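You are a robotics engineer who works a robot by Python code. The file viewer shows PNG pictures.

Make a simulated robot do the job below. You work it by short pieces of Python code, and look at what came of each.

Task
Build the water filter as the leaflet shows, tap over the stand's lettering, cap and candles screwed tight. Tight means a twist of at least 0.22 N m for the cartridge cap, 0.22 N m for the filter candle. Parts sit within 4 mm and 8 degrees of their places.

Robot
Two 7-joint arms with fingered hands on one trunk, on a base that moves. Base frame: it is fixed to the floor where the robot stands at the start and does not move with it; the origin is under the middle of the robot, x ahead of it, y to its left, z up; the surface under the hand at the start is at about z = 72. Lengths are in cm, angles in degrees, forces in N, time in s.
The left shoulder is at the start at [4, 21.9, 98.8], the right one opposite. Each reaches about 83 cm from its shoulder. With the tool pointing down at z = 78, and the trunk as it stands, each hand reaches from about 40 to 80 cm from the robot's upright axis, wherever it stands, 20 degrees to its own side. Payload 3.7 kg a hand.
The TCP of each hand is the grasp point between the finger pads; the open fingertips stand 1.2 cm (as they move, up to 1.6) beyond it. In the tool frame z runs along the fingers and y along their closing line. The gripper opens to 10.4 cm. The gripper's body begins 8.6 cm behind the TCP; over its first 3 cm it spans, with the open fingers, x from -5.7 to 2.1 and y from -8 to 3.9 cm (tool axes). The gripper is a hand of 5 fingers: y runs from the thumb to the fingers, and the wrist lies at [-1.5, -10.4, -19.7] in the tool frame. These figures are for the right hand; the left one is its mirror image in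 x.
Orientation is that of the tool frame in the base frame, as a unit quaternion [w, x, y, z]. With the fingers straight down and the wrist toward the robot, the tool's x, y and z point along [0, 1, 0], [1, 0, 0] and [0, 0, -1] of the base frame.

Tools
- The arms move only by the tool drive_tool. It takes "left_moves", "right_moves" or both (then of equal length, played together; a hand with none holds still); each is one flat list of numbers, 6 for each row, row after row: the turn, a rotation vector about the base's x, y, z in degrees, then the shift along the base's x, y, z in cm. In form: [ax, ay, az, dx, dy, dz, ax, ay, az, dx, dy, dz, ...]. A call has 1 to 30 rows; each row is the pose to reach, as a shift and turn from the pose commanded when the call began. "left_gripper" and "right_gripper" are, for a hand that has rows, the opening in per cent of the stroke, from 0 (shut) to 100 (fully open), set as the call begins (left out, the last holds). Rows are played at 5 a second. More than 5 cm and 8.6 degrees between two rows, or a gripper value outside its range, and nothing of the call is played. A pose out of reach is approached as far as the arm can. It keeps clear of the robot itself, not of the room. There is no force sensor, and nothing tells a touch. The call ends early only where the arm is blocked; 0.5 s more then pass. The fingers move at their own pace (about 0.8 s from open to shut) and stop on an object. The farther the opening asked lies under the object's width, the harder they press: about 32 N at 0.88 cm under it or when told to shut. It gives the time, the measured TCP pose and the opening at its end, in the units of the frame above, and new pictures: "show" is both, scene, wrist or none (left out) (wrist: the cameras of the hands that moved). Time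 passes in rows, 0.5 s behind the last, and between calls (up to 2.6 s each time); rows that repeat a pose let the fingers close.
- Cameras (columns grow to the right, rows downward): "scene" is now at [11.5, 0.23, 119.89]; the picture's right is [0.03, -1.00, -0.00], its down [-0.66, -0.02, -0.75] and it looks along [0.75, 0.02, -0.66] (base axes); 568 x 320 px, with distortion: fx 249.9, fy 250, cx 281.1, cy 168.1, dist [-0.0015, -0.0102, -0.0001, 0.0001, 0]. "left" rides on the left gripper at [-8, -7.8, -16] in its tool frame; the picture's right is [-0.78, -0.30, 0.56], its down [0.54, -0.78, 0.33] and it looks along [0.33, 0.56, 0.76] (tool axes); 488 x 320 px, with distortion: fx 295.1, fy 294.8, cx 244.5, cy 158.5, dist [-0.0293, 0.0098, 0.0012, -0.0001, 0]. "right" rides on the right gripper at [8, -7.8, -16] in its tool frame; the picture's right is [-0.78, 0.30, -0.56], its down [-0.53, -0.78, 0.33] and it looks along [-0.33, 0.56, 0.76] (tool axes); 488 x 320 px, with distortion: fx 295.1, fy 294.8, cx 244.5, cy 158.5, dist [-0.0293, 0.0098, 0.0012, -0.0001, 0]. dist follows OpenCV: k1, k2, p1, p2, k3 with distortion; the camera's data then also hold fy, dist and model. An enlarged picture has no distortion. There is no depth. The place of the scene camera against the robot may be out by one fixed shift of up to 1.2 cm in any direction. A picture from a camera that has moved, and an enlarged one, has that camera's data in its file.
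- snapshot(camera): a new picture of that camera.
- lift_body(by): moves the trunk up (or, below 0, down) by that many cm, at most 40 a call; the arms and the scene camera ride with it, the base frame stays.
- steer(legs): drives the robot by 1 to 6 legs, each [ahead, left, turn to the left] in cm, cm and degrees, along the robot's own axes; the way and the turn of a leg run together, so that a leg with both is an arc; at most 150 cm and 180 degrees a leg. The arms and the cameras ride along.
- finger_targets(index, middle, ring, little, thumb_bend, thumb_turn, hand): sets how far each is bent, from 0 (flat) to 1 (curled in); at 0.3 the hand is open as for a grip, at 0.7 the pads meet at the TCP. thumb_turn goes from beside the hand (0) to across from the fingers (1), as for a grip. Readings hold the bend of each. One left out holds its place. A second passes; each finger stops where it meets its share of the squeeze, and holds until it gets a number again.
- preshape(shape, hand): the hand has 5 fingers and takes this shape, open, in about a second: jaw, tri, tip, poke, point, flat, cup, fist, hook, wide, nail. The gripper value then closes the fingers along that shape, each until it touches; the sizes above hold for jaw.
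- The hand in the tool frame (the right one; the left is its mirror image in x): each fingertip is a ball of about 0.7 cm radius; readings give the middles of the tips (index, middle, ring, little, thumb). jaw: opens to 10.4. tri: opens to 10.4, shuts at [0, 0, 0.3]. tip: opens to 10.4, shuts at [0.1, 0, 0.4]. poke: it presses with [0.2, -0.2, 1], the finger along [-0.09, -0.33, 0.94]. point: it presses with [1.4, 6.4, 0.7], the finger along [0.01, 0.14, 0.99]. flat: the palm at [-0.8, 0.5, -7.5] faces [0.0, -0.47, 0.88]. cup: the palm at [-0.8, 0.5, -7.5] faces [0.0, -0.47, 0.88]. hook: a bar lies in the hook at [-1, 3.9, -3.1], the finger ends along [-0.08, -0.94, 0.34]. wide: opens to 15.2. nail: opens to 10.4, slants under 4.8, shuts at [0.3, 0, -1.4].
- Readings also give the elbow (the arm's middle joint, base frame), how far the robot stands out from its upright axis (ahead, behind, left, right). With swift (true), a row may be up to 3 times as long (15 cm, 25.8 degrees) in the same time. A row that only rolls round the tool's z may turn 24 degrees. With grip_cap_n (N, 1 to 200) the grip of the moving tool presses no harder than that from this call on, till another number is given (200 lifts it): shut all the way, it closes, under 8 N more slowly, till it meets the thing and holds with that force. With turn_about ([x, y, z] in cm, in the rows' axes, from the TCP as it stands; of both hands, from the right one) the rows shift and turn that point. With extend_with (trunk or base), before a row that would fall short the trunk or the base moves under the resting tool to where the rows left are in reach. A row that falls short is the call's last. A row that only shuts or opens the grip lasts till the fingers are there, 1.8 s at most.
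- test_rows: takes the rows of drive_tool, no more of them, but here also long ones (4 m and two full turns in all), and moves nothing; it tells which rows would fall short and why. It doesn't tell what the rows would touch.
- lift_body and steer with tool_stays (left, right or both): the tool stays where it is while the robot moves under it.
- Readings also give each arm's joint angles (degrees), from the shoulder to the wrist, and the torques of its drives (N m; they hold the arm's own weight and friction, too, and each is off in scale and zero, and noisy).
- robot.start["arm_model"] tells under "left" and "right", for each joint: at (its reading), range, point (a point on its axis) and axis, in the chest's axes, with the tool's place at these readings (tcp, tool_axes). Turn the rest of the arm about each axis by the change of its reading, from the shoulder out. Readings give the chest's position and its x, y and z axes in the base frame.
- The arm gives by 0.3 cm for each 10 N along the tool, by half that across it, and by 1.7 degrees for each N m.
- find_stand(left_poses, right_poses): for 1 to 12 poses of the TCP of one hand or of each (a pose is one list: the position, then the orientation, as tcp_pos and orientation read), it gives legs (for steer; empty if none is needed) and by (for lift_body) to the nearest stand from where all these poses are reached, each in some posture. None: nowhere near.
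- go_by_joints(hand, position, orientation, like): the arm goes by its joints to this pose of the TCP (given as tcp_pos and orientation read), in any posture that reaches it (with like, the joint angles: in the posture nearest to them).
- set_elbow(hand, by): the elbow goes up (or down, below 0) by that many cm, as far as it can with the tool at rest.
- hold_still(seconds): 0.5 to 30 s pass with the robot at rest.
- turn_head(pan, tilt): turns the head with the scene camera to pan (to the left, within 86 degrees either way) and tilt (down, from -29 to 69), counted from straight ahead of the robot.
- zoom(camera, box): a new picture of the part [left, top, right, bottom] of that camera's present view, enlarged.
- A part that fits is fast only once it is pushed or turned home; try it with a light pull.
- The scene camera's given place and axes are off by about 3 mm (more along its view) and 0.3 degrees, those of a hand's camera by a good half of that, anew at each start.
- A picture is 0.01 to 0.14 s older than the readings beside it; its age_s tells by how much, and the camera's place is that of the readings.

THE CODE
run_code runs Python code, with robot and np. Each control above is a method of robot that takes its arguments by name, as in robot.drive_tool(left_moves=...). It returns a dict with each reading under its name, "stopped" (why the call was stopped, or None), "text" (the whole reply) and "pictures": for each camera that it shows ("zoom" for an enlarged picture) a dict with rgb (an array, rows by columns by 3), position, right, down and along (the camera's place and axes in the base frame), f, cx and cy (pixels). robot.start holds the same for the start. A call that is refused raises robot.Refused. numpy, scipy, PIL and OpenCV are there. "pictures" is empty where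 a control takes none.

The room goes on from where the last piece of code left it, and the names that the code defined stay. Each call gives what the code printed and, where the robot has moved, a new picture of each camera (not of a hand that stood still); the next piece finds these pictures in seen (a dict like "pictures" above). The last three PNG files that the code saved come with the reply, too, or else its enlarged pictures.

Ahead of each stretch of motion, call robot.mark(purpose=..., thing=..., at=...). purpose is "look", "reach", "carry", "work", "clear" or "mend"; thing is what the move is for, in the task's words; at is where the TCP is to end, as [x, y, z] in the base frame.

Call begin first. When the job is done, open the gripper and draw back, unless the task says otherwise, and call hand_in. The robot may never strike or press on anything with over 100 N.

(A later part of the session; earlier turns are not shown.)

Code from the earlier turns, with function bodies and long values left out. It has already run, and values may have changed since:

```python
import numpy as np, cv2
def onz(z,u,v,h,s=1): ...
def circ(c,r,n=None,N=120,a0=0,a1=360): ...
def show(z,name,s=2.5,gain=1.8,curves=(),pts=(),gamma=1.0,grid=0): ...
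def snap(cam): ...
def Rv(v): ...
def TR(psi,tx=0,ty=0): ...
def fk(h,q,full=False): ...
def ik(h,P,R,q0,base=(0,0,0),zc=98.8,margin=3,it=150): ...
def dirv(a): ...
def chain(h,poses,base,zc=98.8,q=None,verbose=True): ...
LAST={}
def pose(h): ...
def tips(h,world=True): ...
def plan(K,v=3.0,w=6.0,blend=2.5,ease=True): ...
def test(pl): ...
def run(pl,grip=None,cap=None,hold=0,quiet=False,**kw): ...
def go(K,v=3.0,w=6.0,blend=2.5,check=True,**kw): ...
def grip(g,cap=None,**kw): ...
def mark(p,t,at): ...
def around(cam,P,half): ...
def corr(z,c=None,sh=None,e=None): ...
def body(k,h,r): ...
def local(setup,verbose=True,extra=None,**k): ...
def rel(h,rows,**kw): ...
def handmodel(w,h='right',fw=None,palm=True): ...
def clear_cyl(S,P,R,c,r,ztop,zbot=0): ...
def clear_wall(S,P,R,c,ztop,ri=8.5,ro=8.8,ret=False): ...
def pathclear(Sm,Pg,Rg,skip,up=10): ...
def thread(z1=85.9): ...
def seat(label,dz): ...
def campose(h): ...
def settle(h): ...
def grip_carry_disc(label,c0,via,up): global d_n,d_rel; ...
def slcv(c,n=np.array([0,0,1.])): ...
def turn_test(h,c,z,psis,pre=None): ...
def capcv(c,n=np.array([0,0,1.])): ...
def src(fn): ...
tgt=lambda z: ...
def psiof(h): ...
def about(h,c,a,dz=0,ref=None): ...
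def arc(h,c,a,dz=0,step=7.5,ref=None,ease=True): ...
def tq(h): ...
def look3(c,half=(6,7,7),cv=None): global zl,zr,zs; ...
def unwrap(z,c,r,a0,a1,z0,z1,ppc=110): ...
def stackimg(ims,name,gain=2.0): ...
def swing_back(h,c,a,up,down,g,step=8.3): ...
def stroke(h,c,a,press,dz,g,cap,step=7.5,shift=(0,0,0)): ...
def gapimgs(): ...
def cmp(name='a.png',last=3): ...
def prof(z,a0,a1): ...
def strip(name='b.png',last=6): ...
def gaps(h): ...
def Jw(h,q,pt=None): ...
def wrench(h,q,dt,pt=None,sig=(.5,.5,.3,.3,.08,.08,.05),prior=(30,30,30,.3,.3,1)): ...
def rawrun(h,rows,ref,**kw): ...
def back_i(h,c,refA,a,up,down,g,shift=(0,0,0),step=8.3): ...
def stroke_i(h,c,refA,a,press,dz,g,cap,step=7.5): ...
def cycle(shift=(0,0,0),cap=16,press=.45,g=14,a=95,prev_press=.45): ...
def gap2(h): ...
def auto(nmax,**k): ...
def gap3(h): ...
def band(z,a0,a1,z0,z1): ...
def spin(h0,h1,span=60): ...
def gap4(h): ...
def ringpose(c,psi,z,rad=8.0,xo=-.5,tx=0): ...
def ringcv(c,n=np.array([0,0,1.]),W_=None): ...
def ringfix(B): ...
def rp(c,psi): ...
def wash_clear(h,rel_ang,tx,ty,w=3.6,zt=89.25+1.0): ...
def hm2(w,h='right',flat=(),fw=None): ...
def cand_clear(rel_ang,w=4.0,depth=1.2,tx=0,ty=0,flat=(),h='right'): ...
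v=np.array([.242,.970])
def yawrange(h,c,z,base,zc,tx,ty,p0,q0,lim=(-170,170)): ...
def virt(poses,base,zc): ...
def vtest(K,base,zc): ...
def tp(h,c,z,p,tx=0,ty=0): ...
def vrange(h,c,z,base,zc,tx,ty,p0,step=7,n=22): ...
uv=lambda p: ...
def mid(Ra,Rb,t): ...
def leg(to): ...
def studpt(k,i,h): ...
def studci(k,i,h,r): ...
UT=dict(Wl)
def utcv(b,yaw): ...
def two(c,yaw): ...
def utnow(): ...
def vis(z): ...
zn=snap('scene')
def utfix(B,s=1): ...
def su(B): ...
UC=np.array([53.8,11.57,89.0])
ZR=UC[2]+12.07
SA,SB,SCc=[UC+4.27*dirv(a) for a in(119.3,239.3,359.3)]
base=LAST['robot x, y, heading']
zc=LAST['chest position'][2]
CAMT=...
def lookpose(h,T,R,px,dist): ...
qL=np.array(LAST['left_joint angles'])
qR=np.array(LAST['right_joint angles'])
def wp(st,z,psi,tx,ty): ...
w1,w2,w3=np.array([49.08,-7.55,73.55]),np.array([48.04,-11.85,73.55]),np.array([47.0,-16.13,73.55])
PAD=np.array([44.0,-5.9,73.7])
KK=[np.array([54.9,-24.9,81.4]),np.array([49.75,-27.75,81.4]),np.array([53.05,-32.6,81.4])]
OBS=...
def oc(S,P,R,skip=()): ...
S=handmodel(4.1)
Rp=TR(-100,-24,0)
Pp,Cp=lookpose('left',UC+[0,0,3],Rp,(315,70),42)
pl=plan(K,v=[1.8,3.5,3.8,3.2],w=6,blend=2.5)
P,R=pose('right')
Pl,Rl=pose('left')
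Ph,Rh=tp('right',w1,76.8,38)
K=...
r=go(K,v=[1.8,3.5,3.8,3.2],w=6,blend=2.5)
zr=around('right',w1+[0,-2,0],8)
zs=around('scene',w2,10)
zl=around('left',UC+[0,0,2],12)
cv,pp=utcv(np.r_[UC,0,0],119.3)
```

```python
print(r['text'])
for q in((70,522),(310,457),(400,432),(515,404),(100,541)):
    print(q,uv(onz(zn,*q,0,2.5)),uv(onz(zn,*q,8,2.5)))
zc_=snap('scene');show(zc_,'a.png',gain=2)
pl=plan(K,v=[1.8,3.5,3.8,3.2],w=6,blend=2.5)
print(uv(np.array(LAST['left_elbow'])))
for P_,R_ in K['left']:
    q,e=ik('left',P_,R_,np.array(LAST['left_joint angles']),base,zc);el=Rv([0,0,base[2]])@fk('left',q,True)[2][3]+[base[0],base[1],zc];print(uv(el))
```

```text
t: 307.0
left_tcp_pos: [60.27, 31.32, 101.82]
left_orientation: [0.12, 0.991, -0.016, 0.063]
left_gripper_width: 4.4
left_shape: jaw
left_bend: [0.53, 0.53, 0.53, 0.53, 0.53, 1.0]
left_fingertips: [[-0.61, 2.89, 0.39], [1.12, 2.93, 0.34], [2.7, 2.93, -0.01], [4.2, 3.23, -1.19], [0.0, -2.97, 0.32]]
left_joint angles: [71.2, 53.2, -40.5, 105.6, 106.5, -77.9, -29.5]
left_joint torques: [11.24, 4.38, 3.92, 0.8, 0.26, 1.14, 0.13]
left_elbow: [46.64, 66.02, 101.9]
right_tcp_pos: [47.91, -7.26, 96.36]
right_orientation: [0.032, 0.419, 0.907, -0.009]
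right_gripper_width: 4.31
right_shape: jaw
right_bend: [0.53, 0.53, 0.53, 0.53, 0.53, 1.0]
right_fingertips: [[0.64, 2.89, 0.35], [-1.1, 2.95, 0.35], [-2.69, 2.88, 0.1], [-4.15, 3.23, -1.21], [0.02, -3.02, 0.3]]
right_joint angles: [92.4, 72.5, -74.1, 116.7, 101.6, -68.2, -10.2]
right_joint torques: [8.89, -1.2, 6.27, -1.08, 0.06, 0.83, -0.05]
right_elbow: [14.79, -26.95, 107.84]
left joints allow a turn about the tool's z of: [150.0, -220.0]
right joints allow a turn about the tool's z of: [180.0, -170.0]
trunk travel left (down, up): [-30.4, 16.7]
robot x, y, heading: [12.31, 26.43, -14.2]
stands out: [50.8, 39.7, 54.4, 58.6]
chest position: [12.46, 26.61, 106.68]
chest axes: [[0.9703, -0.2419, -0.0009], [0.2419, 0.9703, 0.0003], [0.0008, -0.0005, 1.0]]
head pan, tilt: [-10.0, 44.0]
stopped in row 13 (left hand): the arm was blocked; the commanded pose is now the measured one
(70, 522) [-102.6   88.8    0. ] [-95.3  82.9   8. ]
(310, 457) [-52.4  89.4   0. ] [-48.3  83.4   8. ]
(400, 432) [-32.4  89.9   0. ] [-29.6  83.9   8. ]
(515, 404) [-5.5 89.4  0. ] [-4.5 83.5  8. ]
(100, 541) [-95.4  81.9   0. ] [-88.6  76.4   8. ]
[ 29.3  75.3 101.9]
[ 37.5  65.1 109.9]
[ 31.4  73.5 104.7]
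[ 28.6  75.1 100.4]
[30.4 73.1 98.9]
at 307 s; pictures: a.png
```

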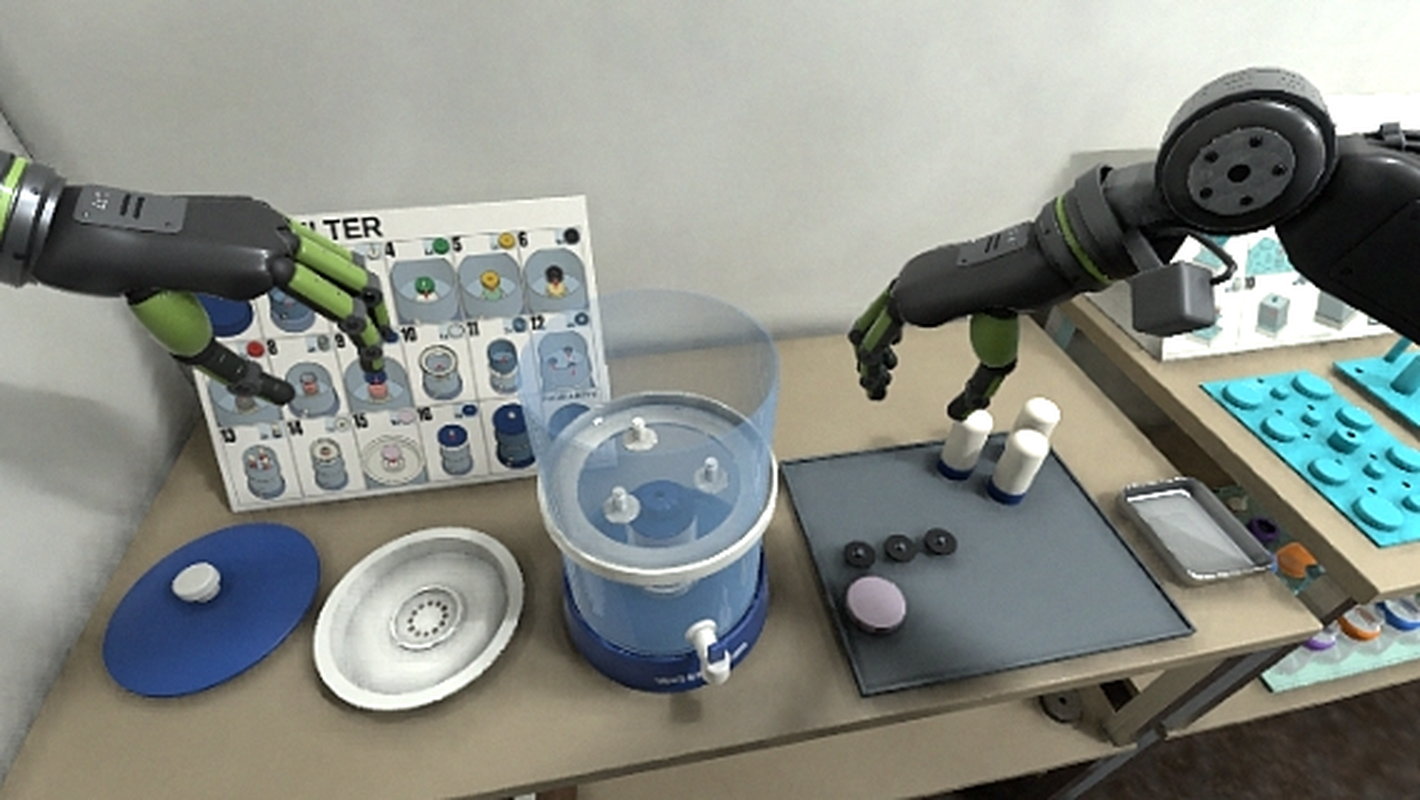

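```python
WALLV=83.3
def elbows(h,rows,q=None):
    q=np.array(LAST[h+'_joint angles']) if q is None else q;out=[];bs=LAST['robot x, y, heading'];z_=LAST['chest position'][2]
    for P_,R_ in rows:
        q,e=ik(h,P_,R_,q,bs,z_,it=60);out.append(Rv([0,0,bs[2]])@fk(h,q,True)[2][3]+[bs[0],bs[1],z_])
    return np.array(out)
Rp=TR(-109,-20,0);Pp,Cp=lookpose('left',UC+[0,0,3],Rp,(315,80),41);print(Pp,Cp)
pl=plan({'left':[(Pp,Rp)]},v=2,w=4,blend=2.5);print(np.round(elbows('left',pl['left'])[:,:2]@v,1),test(pl)[:30])
mark('mend','left elbow off the wall',Pp)
r=run(pl);print(uv(np.array(LAST['left_elbow'])),LAST['stands out'],tq('left'))
zl=around('left',UC+[0,0,2],12);cv,pp=utcv(np.r_[UC,0,0],119.3);show(zl,'c.png',curves=cv,pts=pp)
zs=around('scene',UC+[0,0,2],12);show(zs,'b.png',curves=cv,pts=pp)
zr=around('right',UC+[0,0,2],12);show(zr,'a.png',curves=cv,pts=pp)
```

```text
[68.88 30.79 99.68] [ 65.49  45.5  112.05]
[75.1 74.5 73.5 72.2 70.7 69.1 68.  67.6] every row is in reach
left fin
t 309.1 stopped None base [12.31, 26.43, -14.2] chest [12.53, 26.48, 106.59]
  left [68.82 30.72 99.71] z [-0.11 -0.32 -0.94] psi -109.2 w 4.4 bend [0.53, 0.53, 0.53, 0.53, 0.53, 1.0] q [77.0, 34.6, -42.4, 61.3, 115.0, -98.0, -62.0]
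[ 36.5  67.6 101.7] [62.0, 39.6, 46.4, 58.6] [15.39, 2.56, 3.55, 2.32, 0.67, 0.47, -0.02]
at 309 s; pictures: scene, left, c.png, b.png, a.png
```

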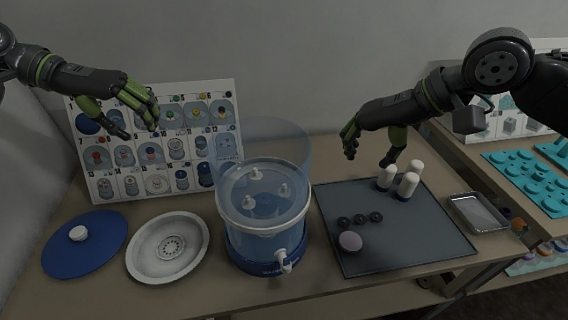

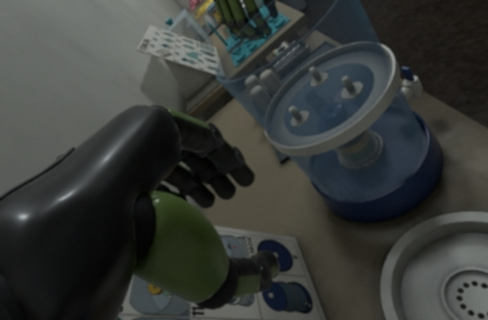

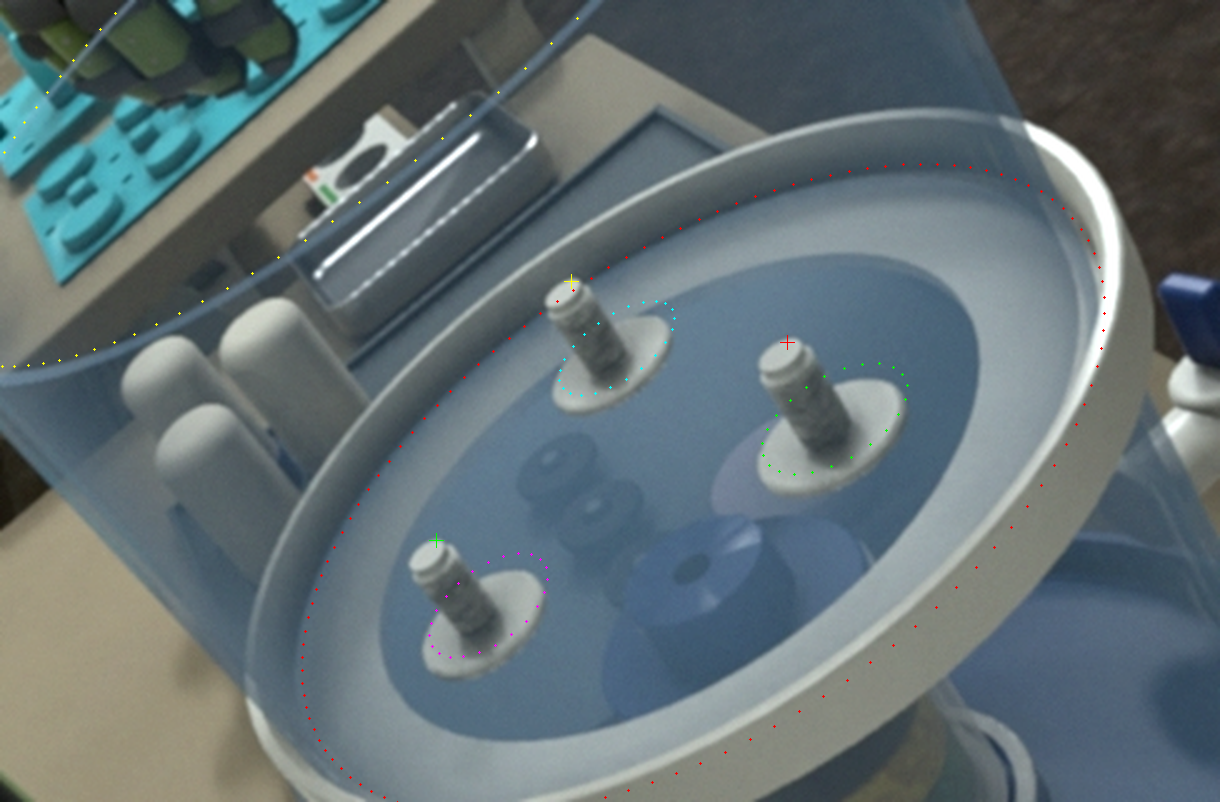

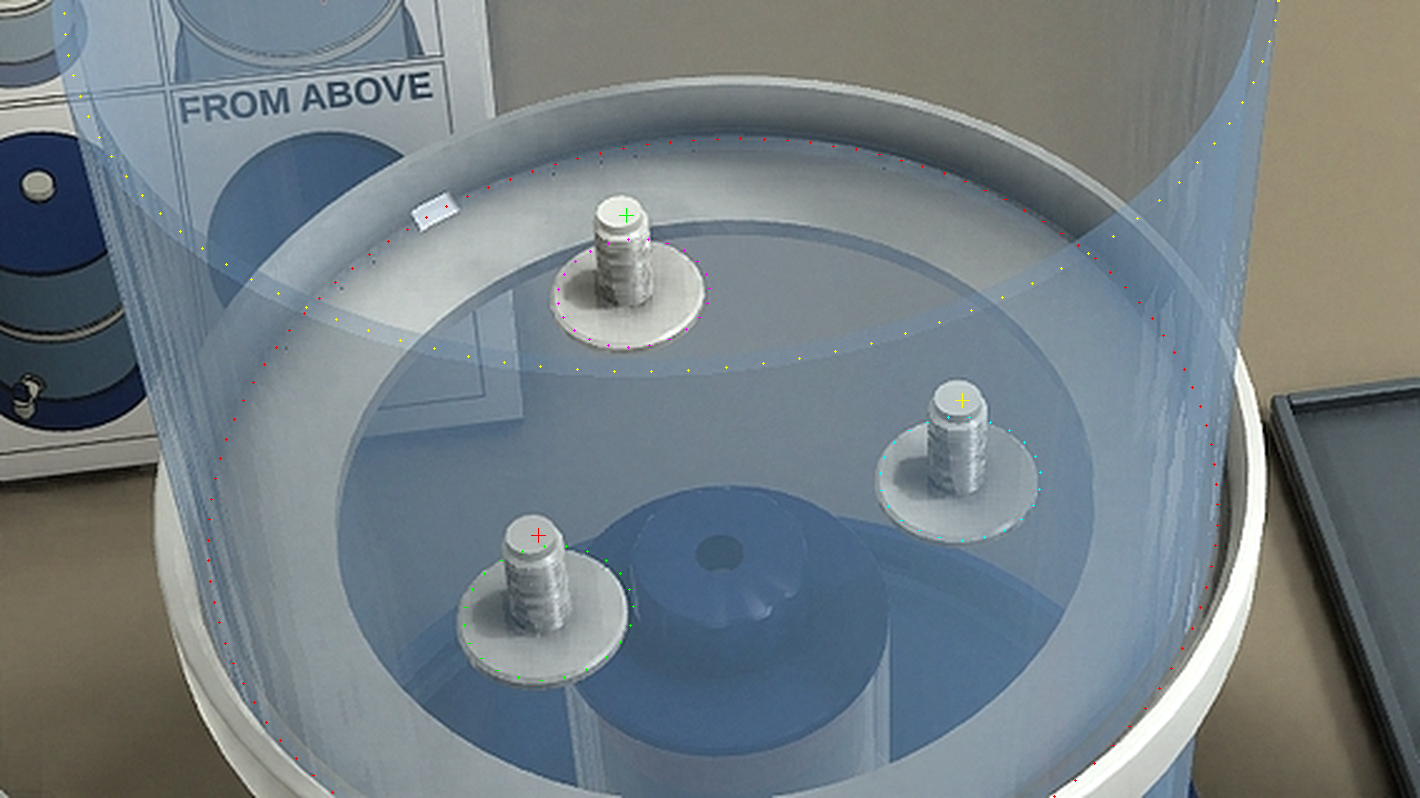

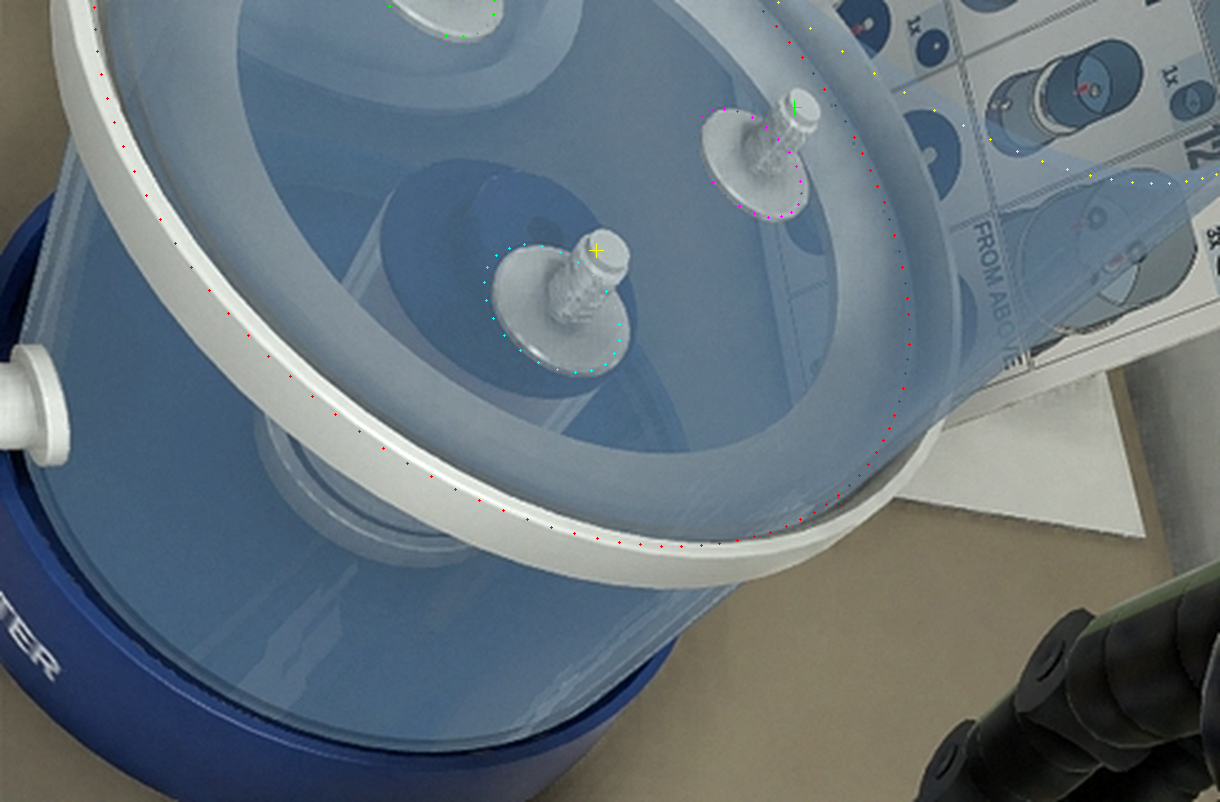

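```python
def su(B):
    B.var('ut',UC);B.var('utyaw',119.3);utfix(B)
    for z,pp in((zr,[None,(608,251),(805,107)]),(zs,[(532,535),(957,399),(621,213)]),(zl,[(783,358),(566,292),(430,556)])):
        for i,q in enumerate(pp):
            if q:B.pt(z,q,studpt('ut',i,'sh'))
    B.ci(zs,[(459,615),(485,665),(540,681),(600,660),(627,610),(600,562)],studci('ut',0,'fh','fr'),name='f0 s')
    B.ci(zs,[(877,482),(900,524),(958,540),(1015,522),(1038,480),(1010,434)],studci('ut',1,'fh','fr'),name='f1 s')
    B.ci(zs,[(552,297),(575,335),(627,348),(682,332),(704,292),(680,250)],studci('ut',2,'fh','fr'),name='f2 s')
B,Wl=local(su);UB=Wl['ut'].copy();UY=Wl['utyaw'][0]
for k in('sr','sh','fh','fr'):UT[k]=Wl[k]
STUD=[studpt('ut',i,'sh')(Wl) for i in range(3)];print(STUD)
UC=UB.copy();ZR=UC[2]+12.07;OBS['tanks']=(UC,9.45,ZR)
w1=w1+[-.2,0,0];w2=w2+[-.2,0,0];w3=w3+[-.2,0,0]
Ph,Rh=tp('right',w1,76.5,38)
mark('reach','washer',tp('right',w1,73.55,38)[0])
r=go({'right':[(Ph,Rh)]},v=3,w=5,blend=3);print(LAST['right_elbow'])
zr=around('right',w1+[0,-1,0],6);zs=around('scene',w1+[0,-2,1],8)
cv=[circ(w+[0,0,.15],1.6) for w in(w1,w2,w3)]
show(zr,'a.png',curves=cv,gain=2.5);show(zs,'b.png',curves=cv,gain=2.5)
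```

```text
cost 6.1 n 58
  ut [54.06 11.63 88.89] +- [0.05 0.05 0.06]
  utyaw [119.31] +- [0.12]
  sr [4.31] +- [0.01]
  sh [2.55] +- [0.02]
  fh [0.55] +- [0.02]
  fr [1.39] +- [0.01]
  H [12.1] +- [0.1]
  R [8.79] +- [0.03]
  worst [('scene', 'f2 s', 0.4), ('left', '<function stud', 0.4), ('scene', 'f0 s', 0.4), ('scene', '<function stud', 0.3), ('scene', 'f1 s', 0.3)]
[array([51.95, 15.38, 91.44]), array([51.86,  7.92, 91.44]), array([58.36, 11.57, 91.44])]
t 311.5 stopped None base [12.31, 26.43, -14.2] chest [12.55, 26.38, 106.51]
  right [49.04 -7.32 76.8 ] z [-0.  0. -1.] psi 37.8 w 4.31 bend [0.53, 0.53, 0.53, 0.53, 0.53, 1.0] q [73.0, 70.5, -88.9, 112.6, 86.6, -42.0, -12.8]
[15.24, -27.15, 102.81]
at 312 s; pictures: scene, right, a.png, b.png
```

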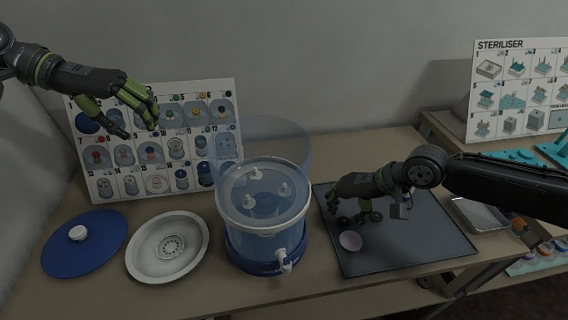

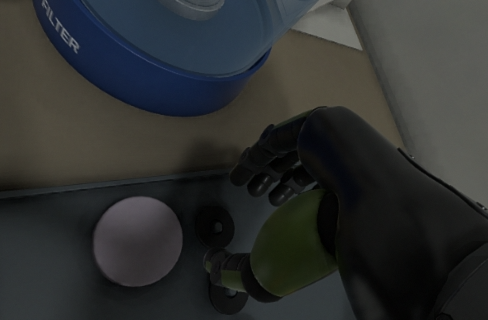

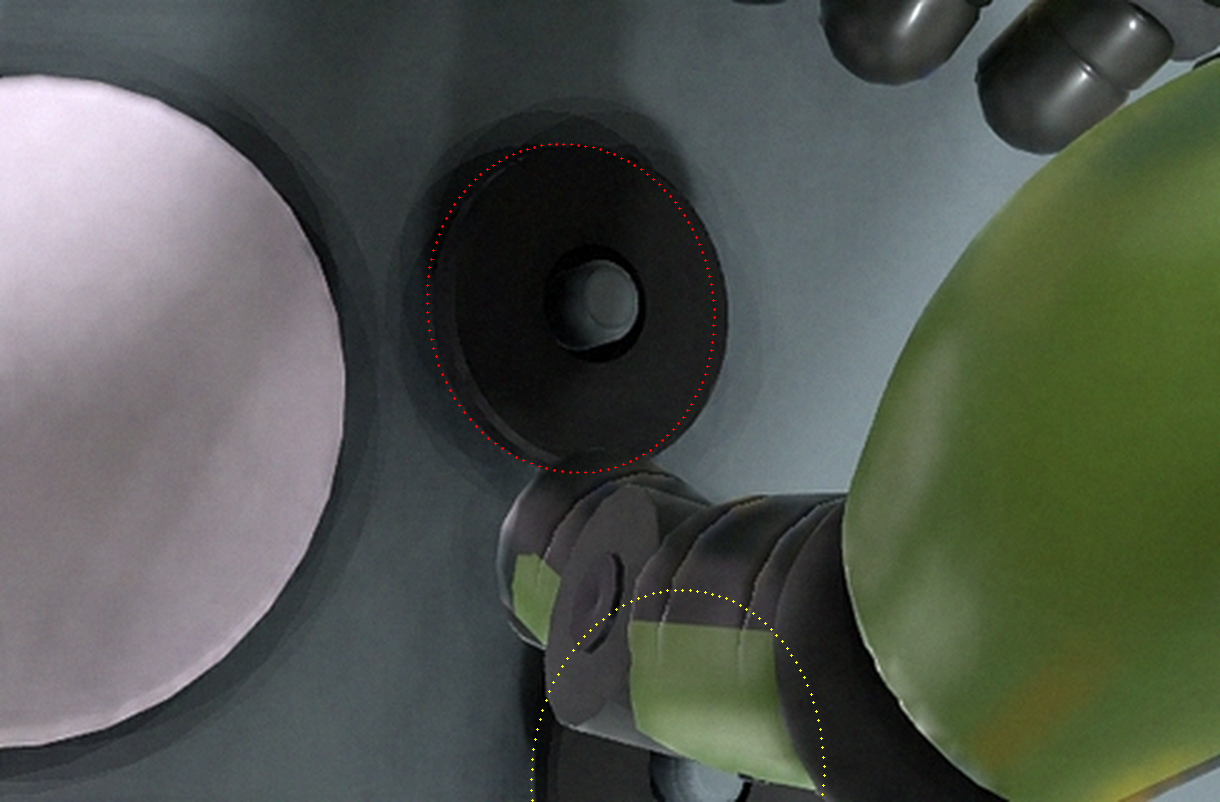

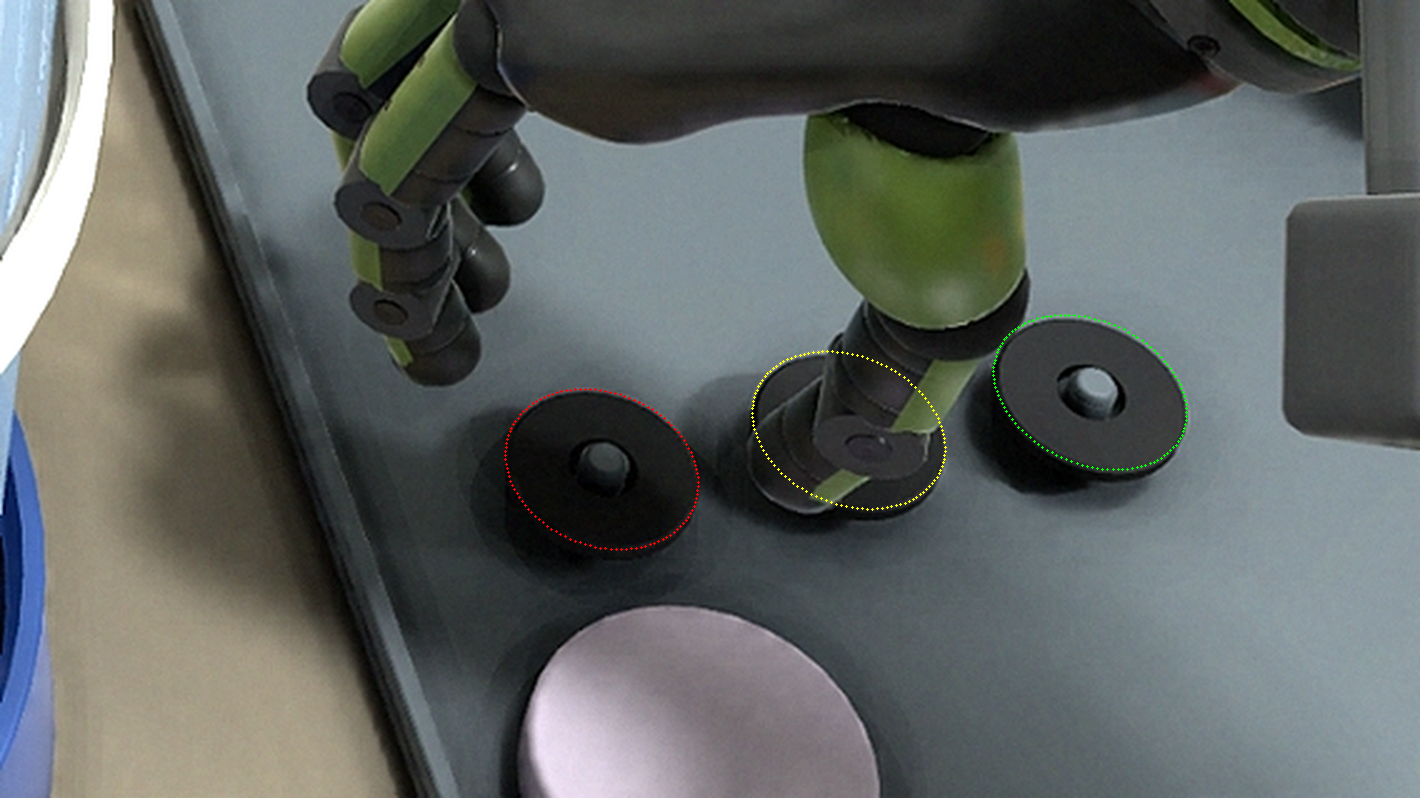

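```python
def toolfrom(B,z,h='right'):
    P,R=campose(h);a=corr(z);b_=B.view(z)
    Ma=np.stack([a['right'],a['down'],a['along']],1);Mb=np.stack([b_['right'],b_['down'],b_['along']],1);Q=Mb@Ma.T
    return b_['position']+Q@(P-a['position']),Q@R
def su(B):
    B.var('w',w1+[0,0,.15]);B.var('wr',1.6,.03);B.var('hr',.58,.03);B.var('wt',-.3,.05)
    B.ci(zr,[(590,146),(650,165),(700,220),(726,300),(715,375),(675,435),(455,300),(470,220),(462,365),(500,425)],body('w',0,'wr'),name='r')
    B.ci(zr,[(595,245),(645,303),(597,361),(545,302)],body('w',0,'hr'),name='rh')
    B.ci(zs,[(508,458),(530,407),(585,391),(650,410),(690,455),(697,500)],body('w',0,'wr'),name='s')
    B.ci(zs,[(569,465),(603,438),(637,472),(605,497)],body('w',0,'hr'),name='sh')
B,Wl=local(su);Pt,Rt=toolfrom(B,zr);print('tool',Pt,pose('right')[0],campose('right')[0],'washer in tool',Rt.T@(Wl['w']-Pt))
show(B.view(zr),'a.png',curves=[circ(Wl['w'],Wl['wr'][0]),circ(Wl['w']-[0,0,.3],Wl['wr'][0]),circ(Wl['w'],Wl['hr'][0],N=30)],gain=4,gamma=.9,pts=list(Pt+tips('right',False)@Rt.T))
show(B.view(zs),'b.png',curves=[circ(Wl['w'],Wl['wr'][0]),circ(Wl['w']-[0,0,.3],Wl['wr'][0])],gain=3,pts=list(Pt+tips('right',False)@Rt.T))
```

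```text
cost 8.9 n 39
  w [49.18 -7.67 73.43] +- [0.11 0.06 0.19]
  wr [1.58] +- [0.01]
  hr [0.58] +- [0.01]
  wt [-0.3] +- [0.05]
  worst [('right', 'r', 0.8), ('scene', 's', 0.5), ('scene', 'sh', 0.4), ('right', 'rh', 0.4)]
tool [48.84 -7.25 76.9 ] [49.04 -7.32 76.8 ] [48.88 -7.23 76.91] washer in tool [-0.54  0.01  3.47]
at 312 s; pictures: a.png, b.png
```

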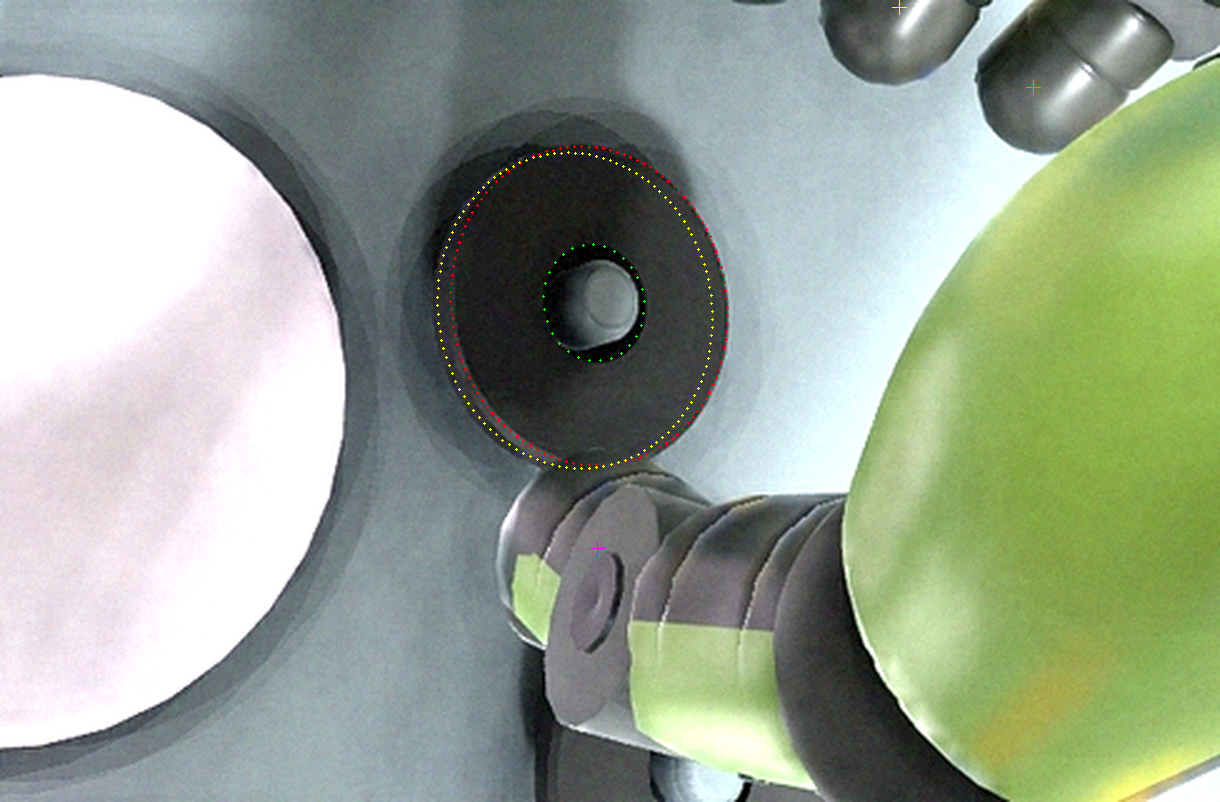

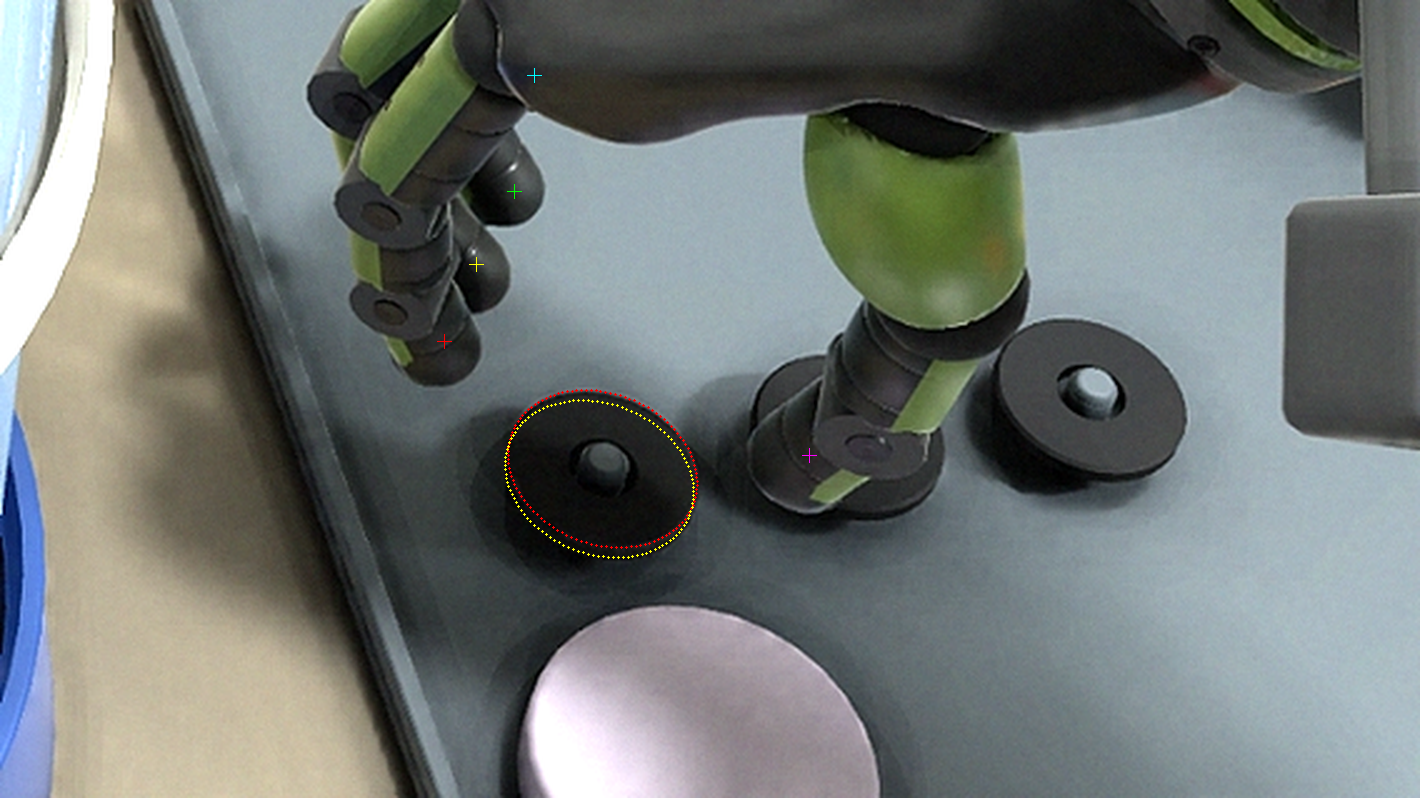

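```python
su0=su
def su(B):
    su0(B);B.var('w',[*w1[:2],73.68],[1,1,.07])
B,Wl=local(su);Pt,Rt=toolfrom(B,zr);wt=Rt.T@(Wl['w']-Pt);print('washer in tool',wt)
d=Rt@(wt-np.array([-.25,0,.21]));print(d)
r=rel('right',[d*[.7,.7,.2],d*[1,1,.5],d*[1,1,.8],d*[1,1,.95],d])
Pt,Rt=campose('right');wc=Pt+Rt@np.array([-.25,0,.21]);print(Pt,wc)
zr=around('right',wc,5);zs=around('scene',wc+[0,0,1],8)
cv=[circ(wc,1.58),circ(wc,.58,N=30)]
show(zr,'a.png',curves=cv,gain=3.5);show(zs,'b.png',curves=cv,gain=3,pts=list(Pt+tips('right',False)@Rt.T))
```

```text
cost 9.7 n 42
  w [49.07 -7.63 73.65] +- [0.07 0.05 0.07]
  wr [1.57] +- [0.01]
  hr [0.57] +- [0.01]
  wt [-0.3] +- [0.05]
  worst [('right', 'r', 0.8), ('scene', 's', 0.5), ('scene', 'sh', 0.4), ('right', 'rh', 0.4)]
washer in tool [-0.45 -0.07  3.26]
[ 0.06 -0.2  -3.05]
t 312.8 stopped None base [12.31, 26.43, -14.2] chest [12.55, 26.39, 106.51]
  right [48.95 -7.57 73.92] z [ 0.  0. -1.] psi 37.8 w 4.31 bend [0.53, 0.53, 0.53, 0.53, 0.53, 1.0] q [69.4, 69.2, -90.0, 110.0, 85.0, -38.1, -14.3]
  tq [9.19, 2.43, 6.47, 1.17, 0.17, 0.7, -0.08] tips [[0.62, 2.79, 0.37], [-1.1, 2.95, 0.35], [-2.69, 2.88, 0.1], [-4.15, 3.23, -1.21], [0.02, -3.02, 0.3]]
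[48.94 -7.4  73.85] [49.1  -7.6  73.64]
at 313 s; pictures: scene, right, a.png, b.png
```

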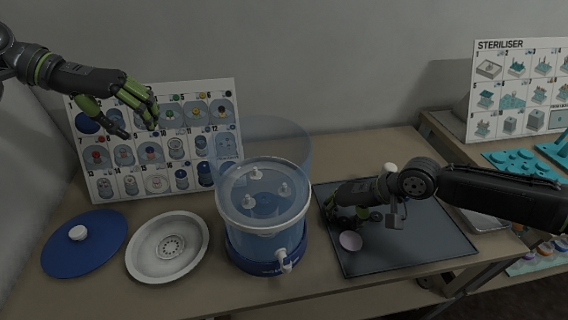

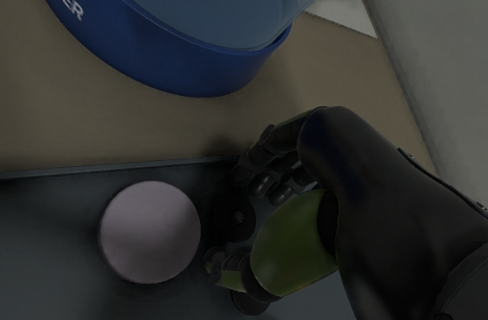

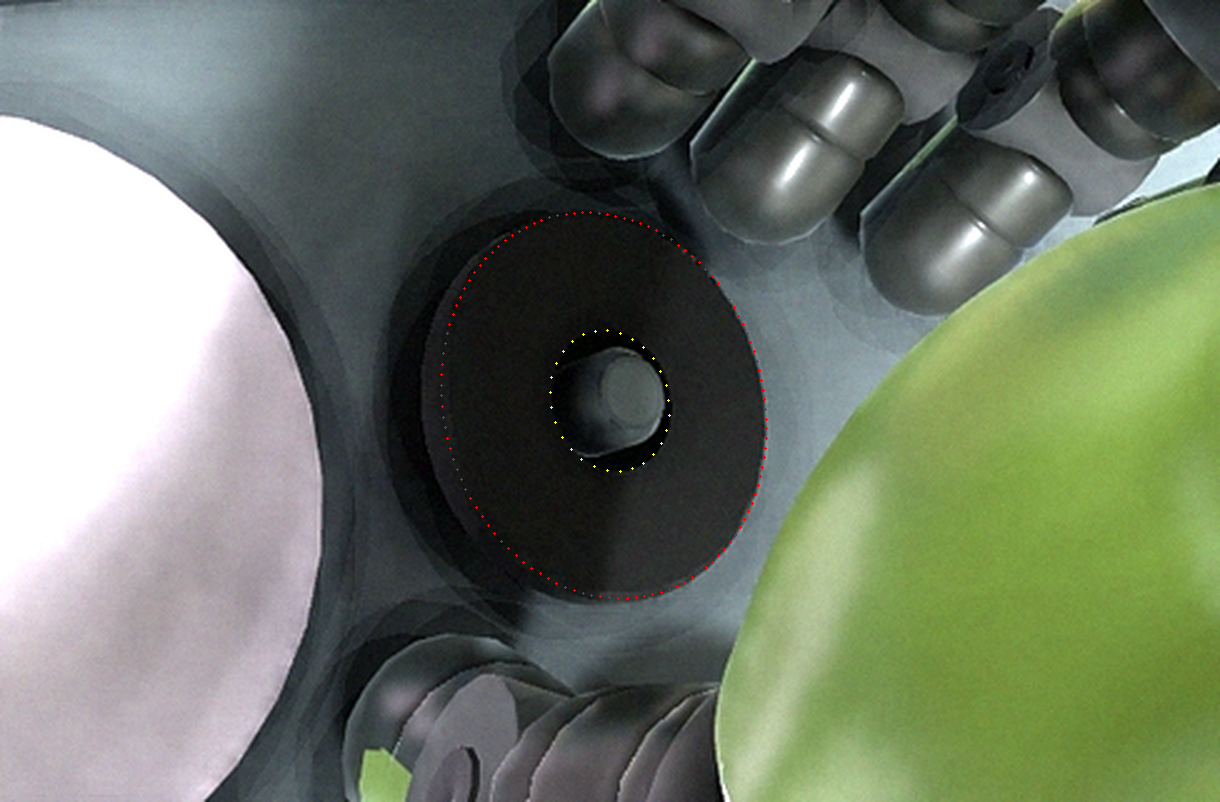

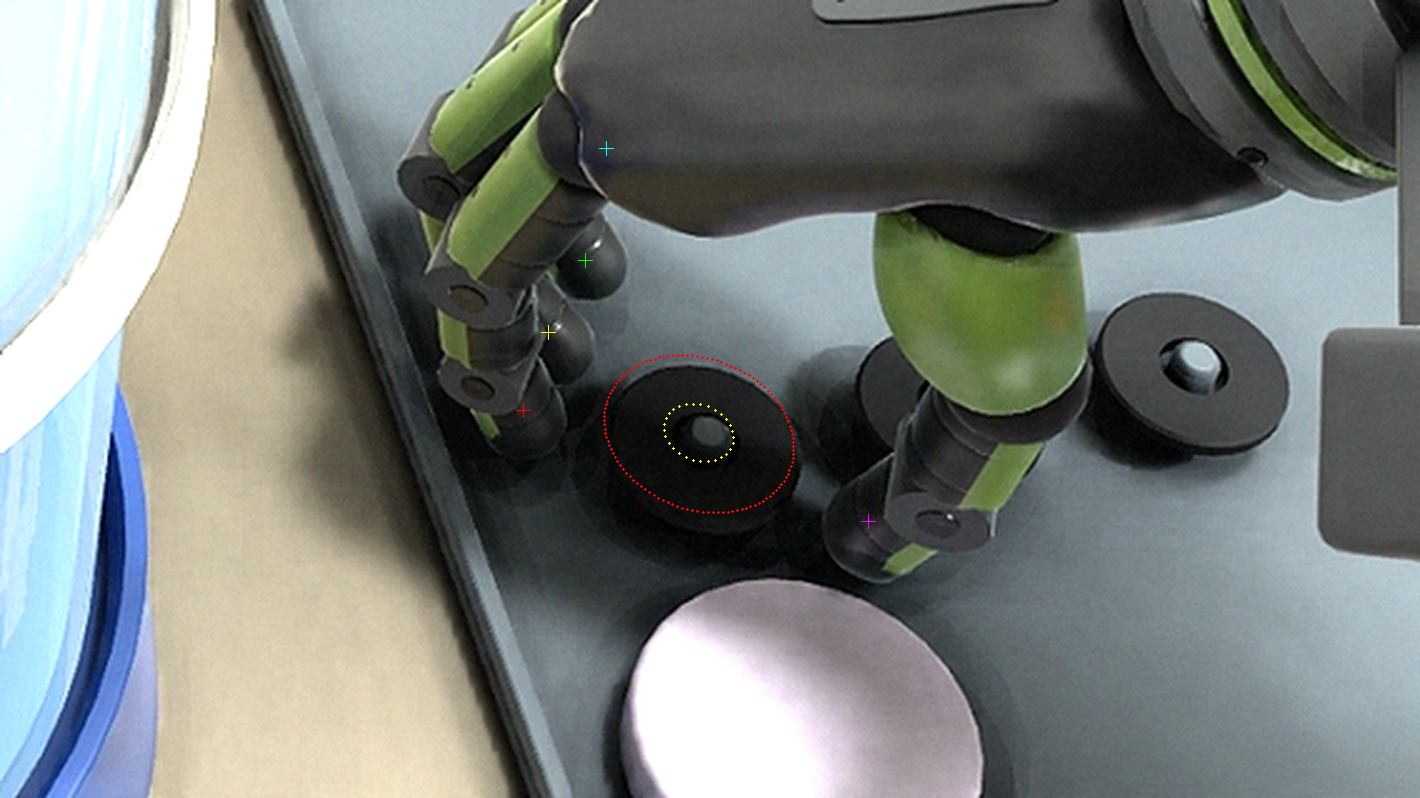

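```python
r=grip({'right':18},cap=5);print(LAST['right_fingertips'])
mark('carry','washer',tp('right',STUD[1],90.3,130)[0])
r=rel('right',[(0,0,.3),(0,0,.9),(0,0,1.7),(0,0,2.3),(0,0,2.5)])
def wlook(rel_,n_=None,half=4):
    global zr,zs,zl
    Pt,Rt=campose('right');wc=Pt+Rt@rel_;n=Rt@(np.array([0,0,-1.]) if n_ is None else n_)
    zr=around('right',wc,half);zs=around('scene',wc,7)
    cv=[circ(wc,1.57,n),circ(wc,.57,n,N=30),circ(wc-.3*n,1.57,n)]
    show(zr,'a.png',curves=cv,gain=3);show(zs,'b.png',curves=cv,gain=3,pts=list(Pt+tips('right',False)@Rt.T));return wc,n
wlook(np.array([-.25,0,.21]))
```

```text
t 313.5 stopped None base [12.31, 26.43, -14.2] chest [12.55, 26.38, 106.51]
  right [48.93 -7.6  73.9 ] z [-0.  0. -1.] psi 37.8 w 2.89 bend [0.6, 0.59, 0.63, 0.62, 0.59, 1.0] q [69.4, 69.3, -90.0, 110.0, 85.0, -38.1, -14.3]
[[0.51, 2.02, 0.45], [-1.06, 2.19, 0.45], [-2.76, 1.67, 0.0], [-4.18, 1.95, -1.23], [-0.02, -1.97, 0.19]]
t 314.9 stopped None base [12.31, 26.43, -14.2] chest [12.55, 26.38, 106.51]
  right [48.93 -7.56 76.37] z [ 0.  0. -1.] psi 37.8 w 2.78 bend [0.6, 0.6, 0.64, 0.64, 0.59, 1.0] q [71.7, 70.4, -88.1, 111.9, 86.6, -41.6, -13.6]
  tq [10.22, 2.58, 6.92, 1.49, 0.25, 0.75, -0.07] tips [[0.6, 1.99, 0.43], [-1.06, 2.19, 0.45], [-2.71, 1.6, 0.01], [-4.2, 1.79, -1.14], [-0.02, -1.97, 0.19]]
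at 315 s; pictures: scene, right, a.png, b.png
```

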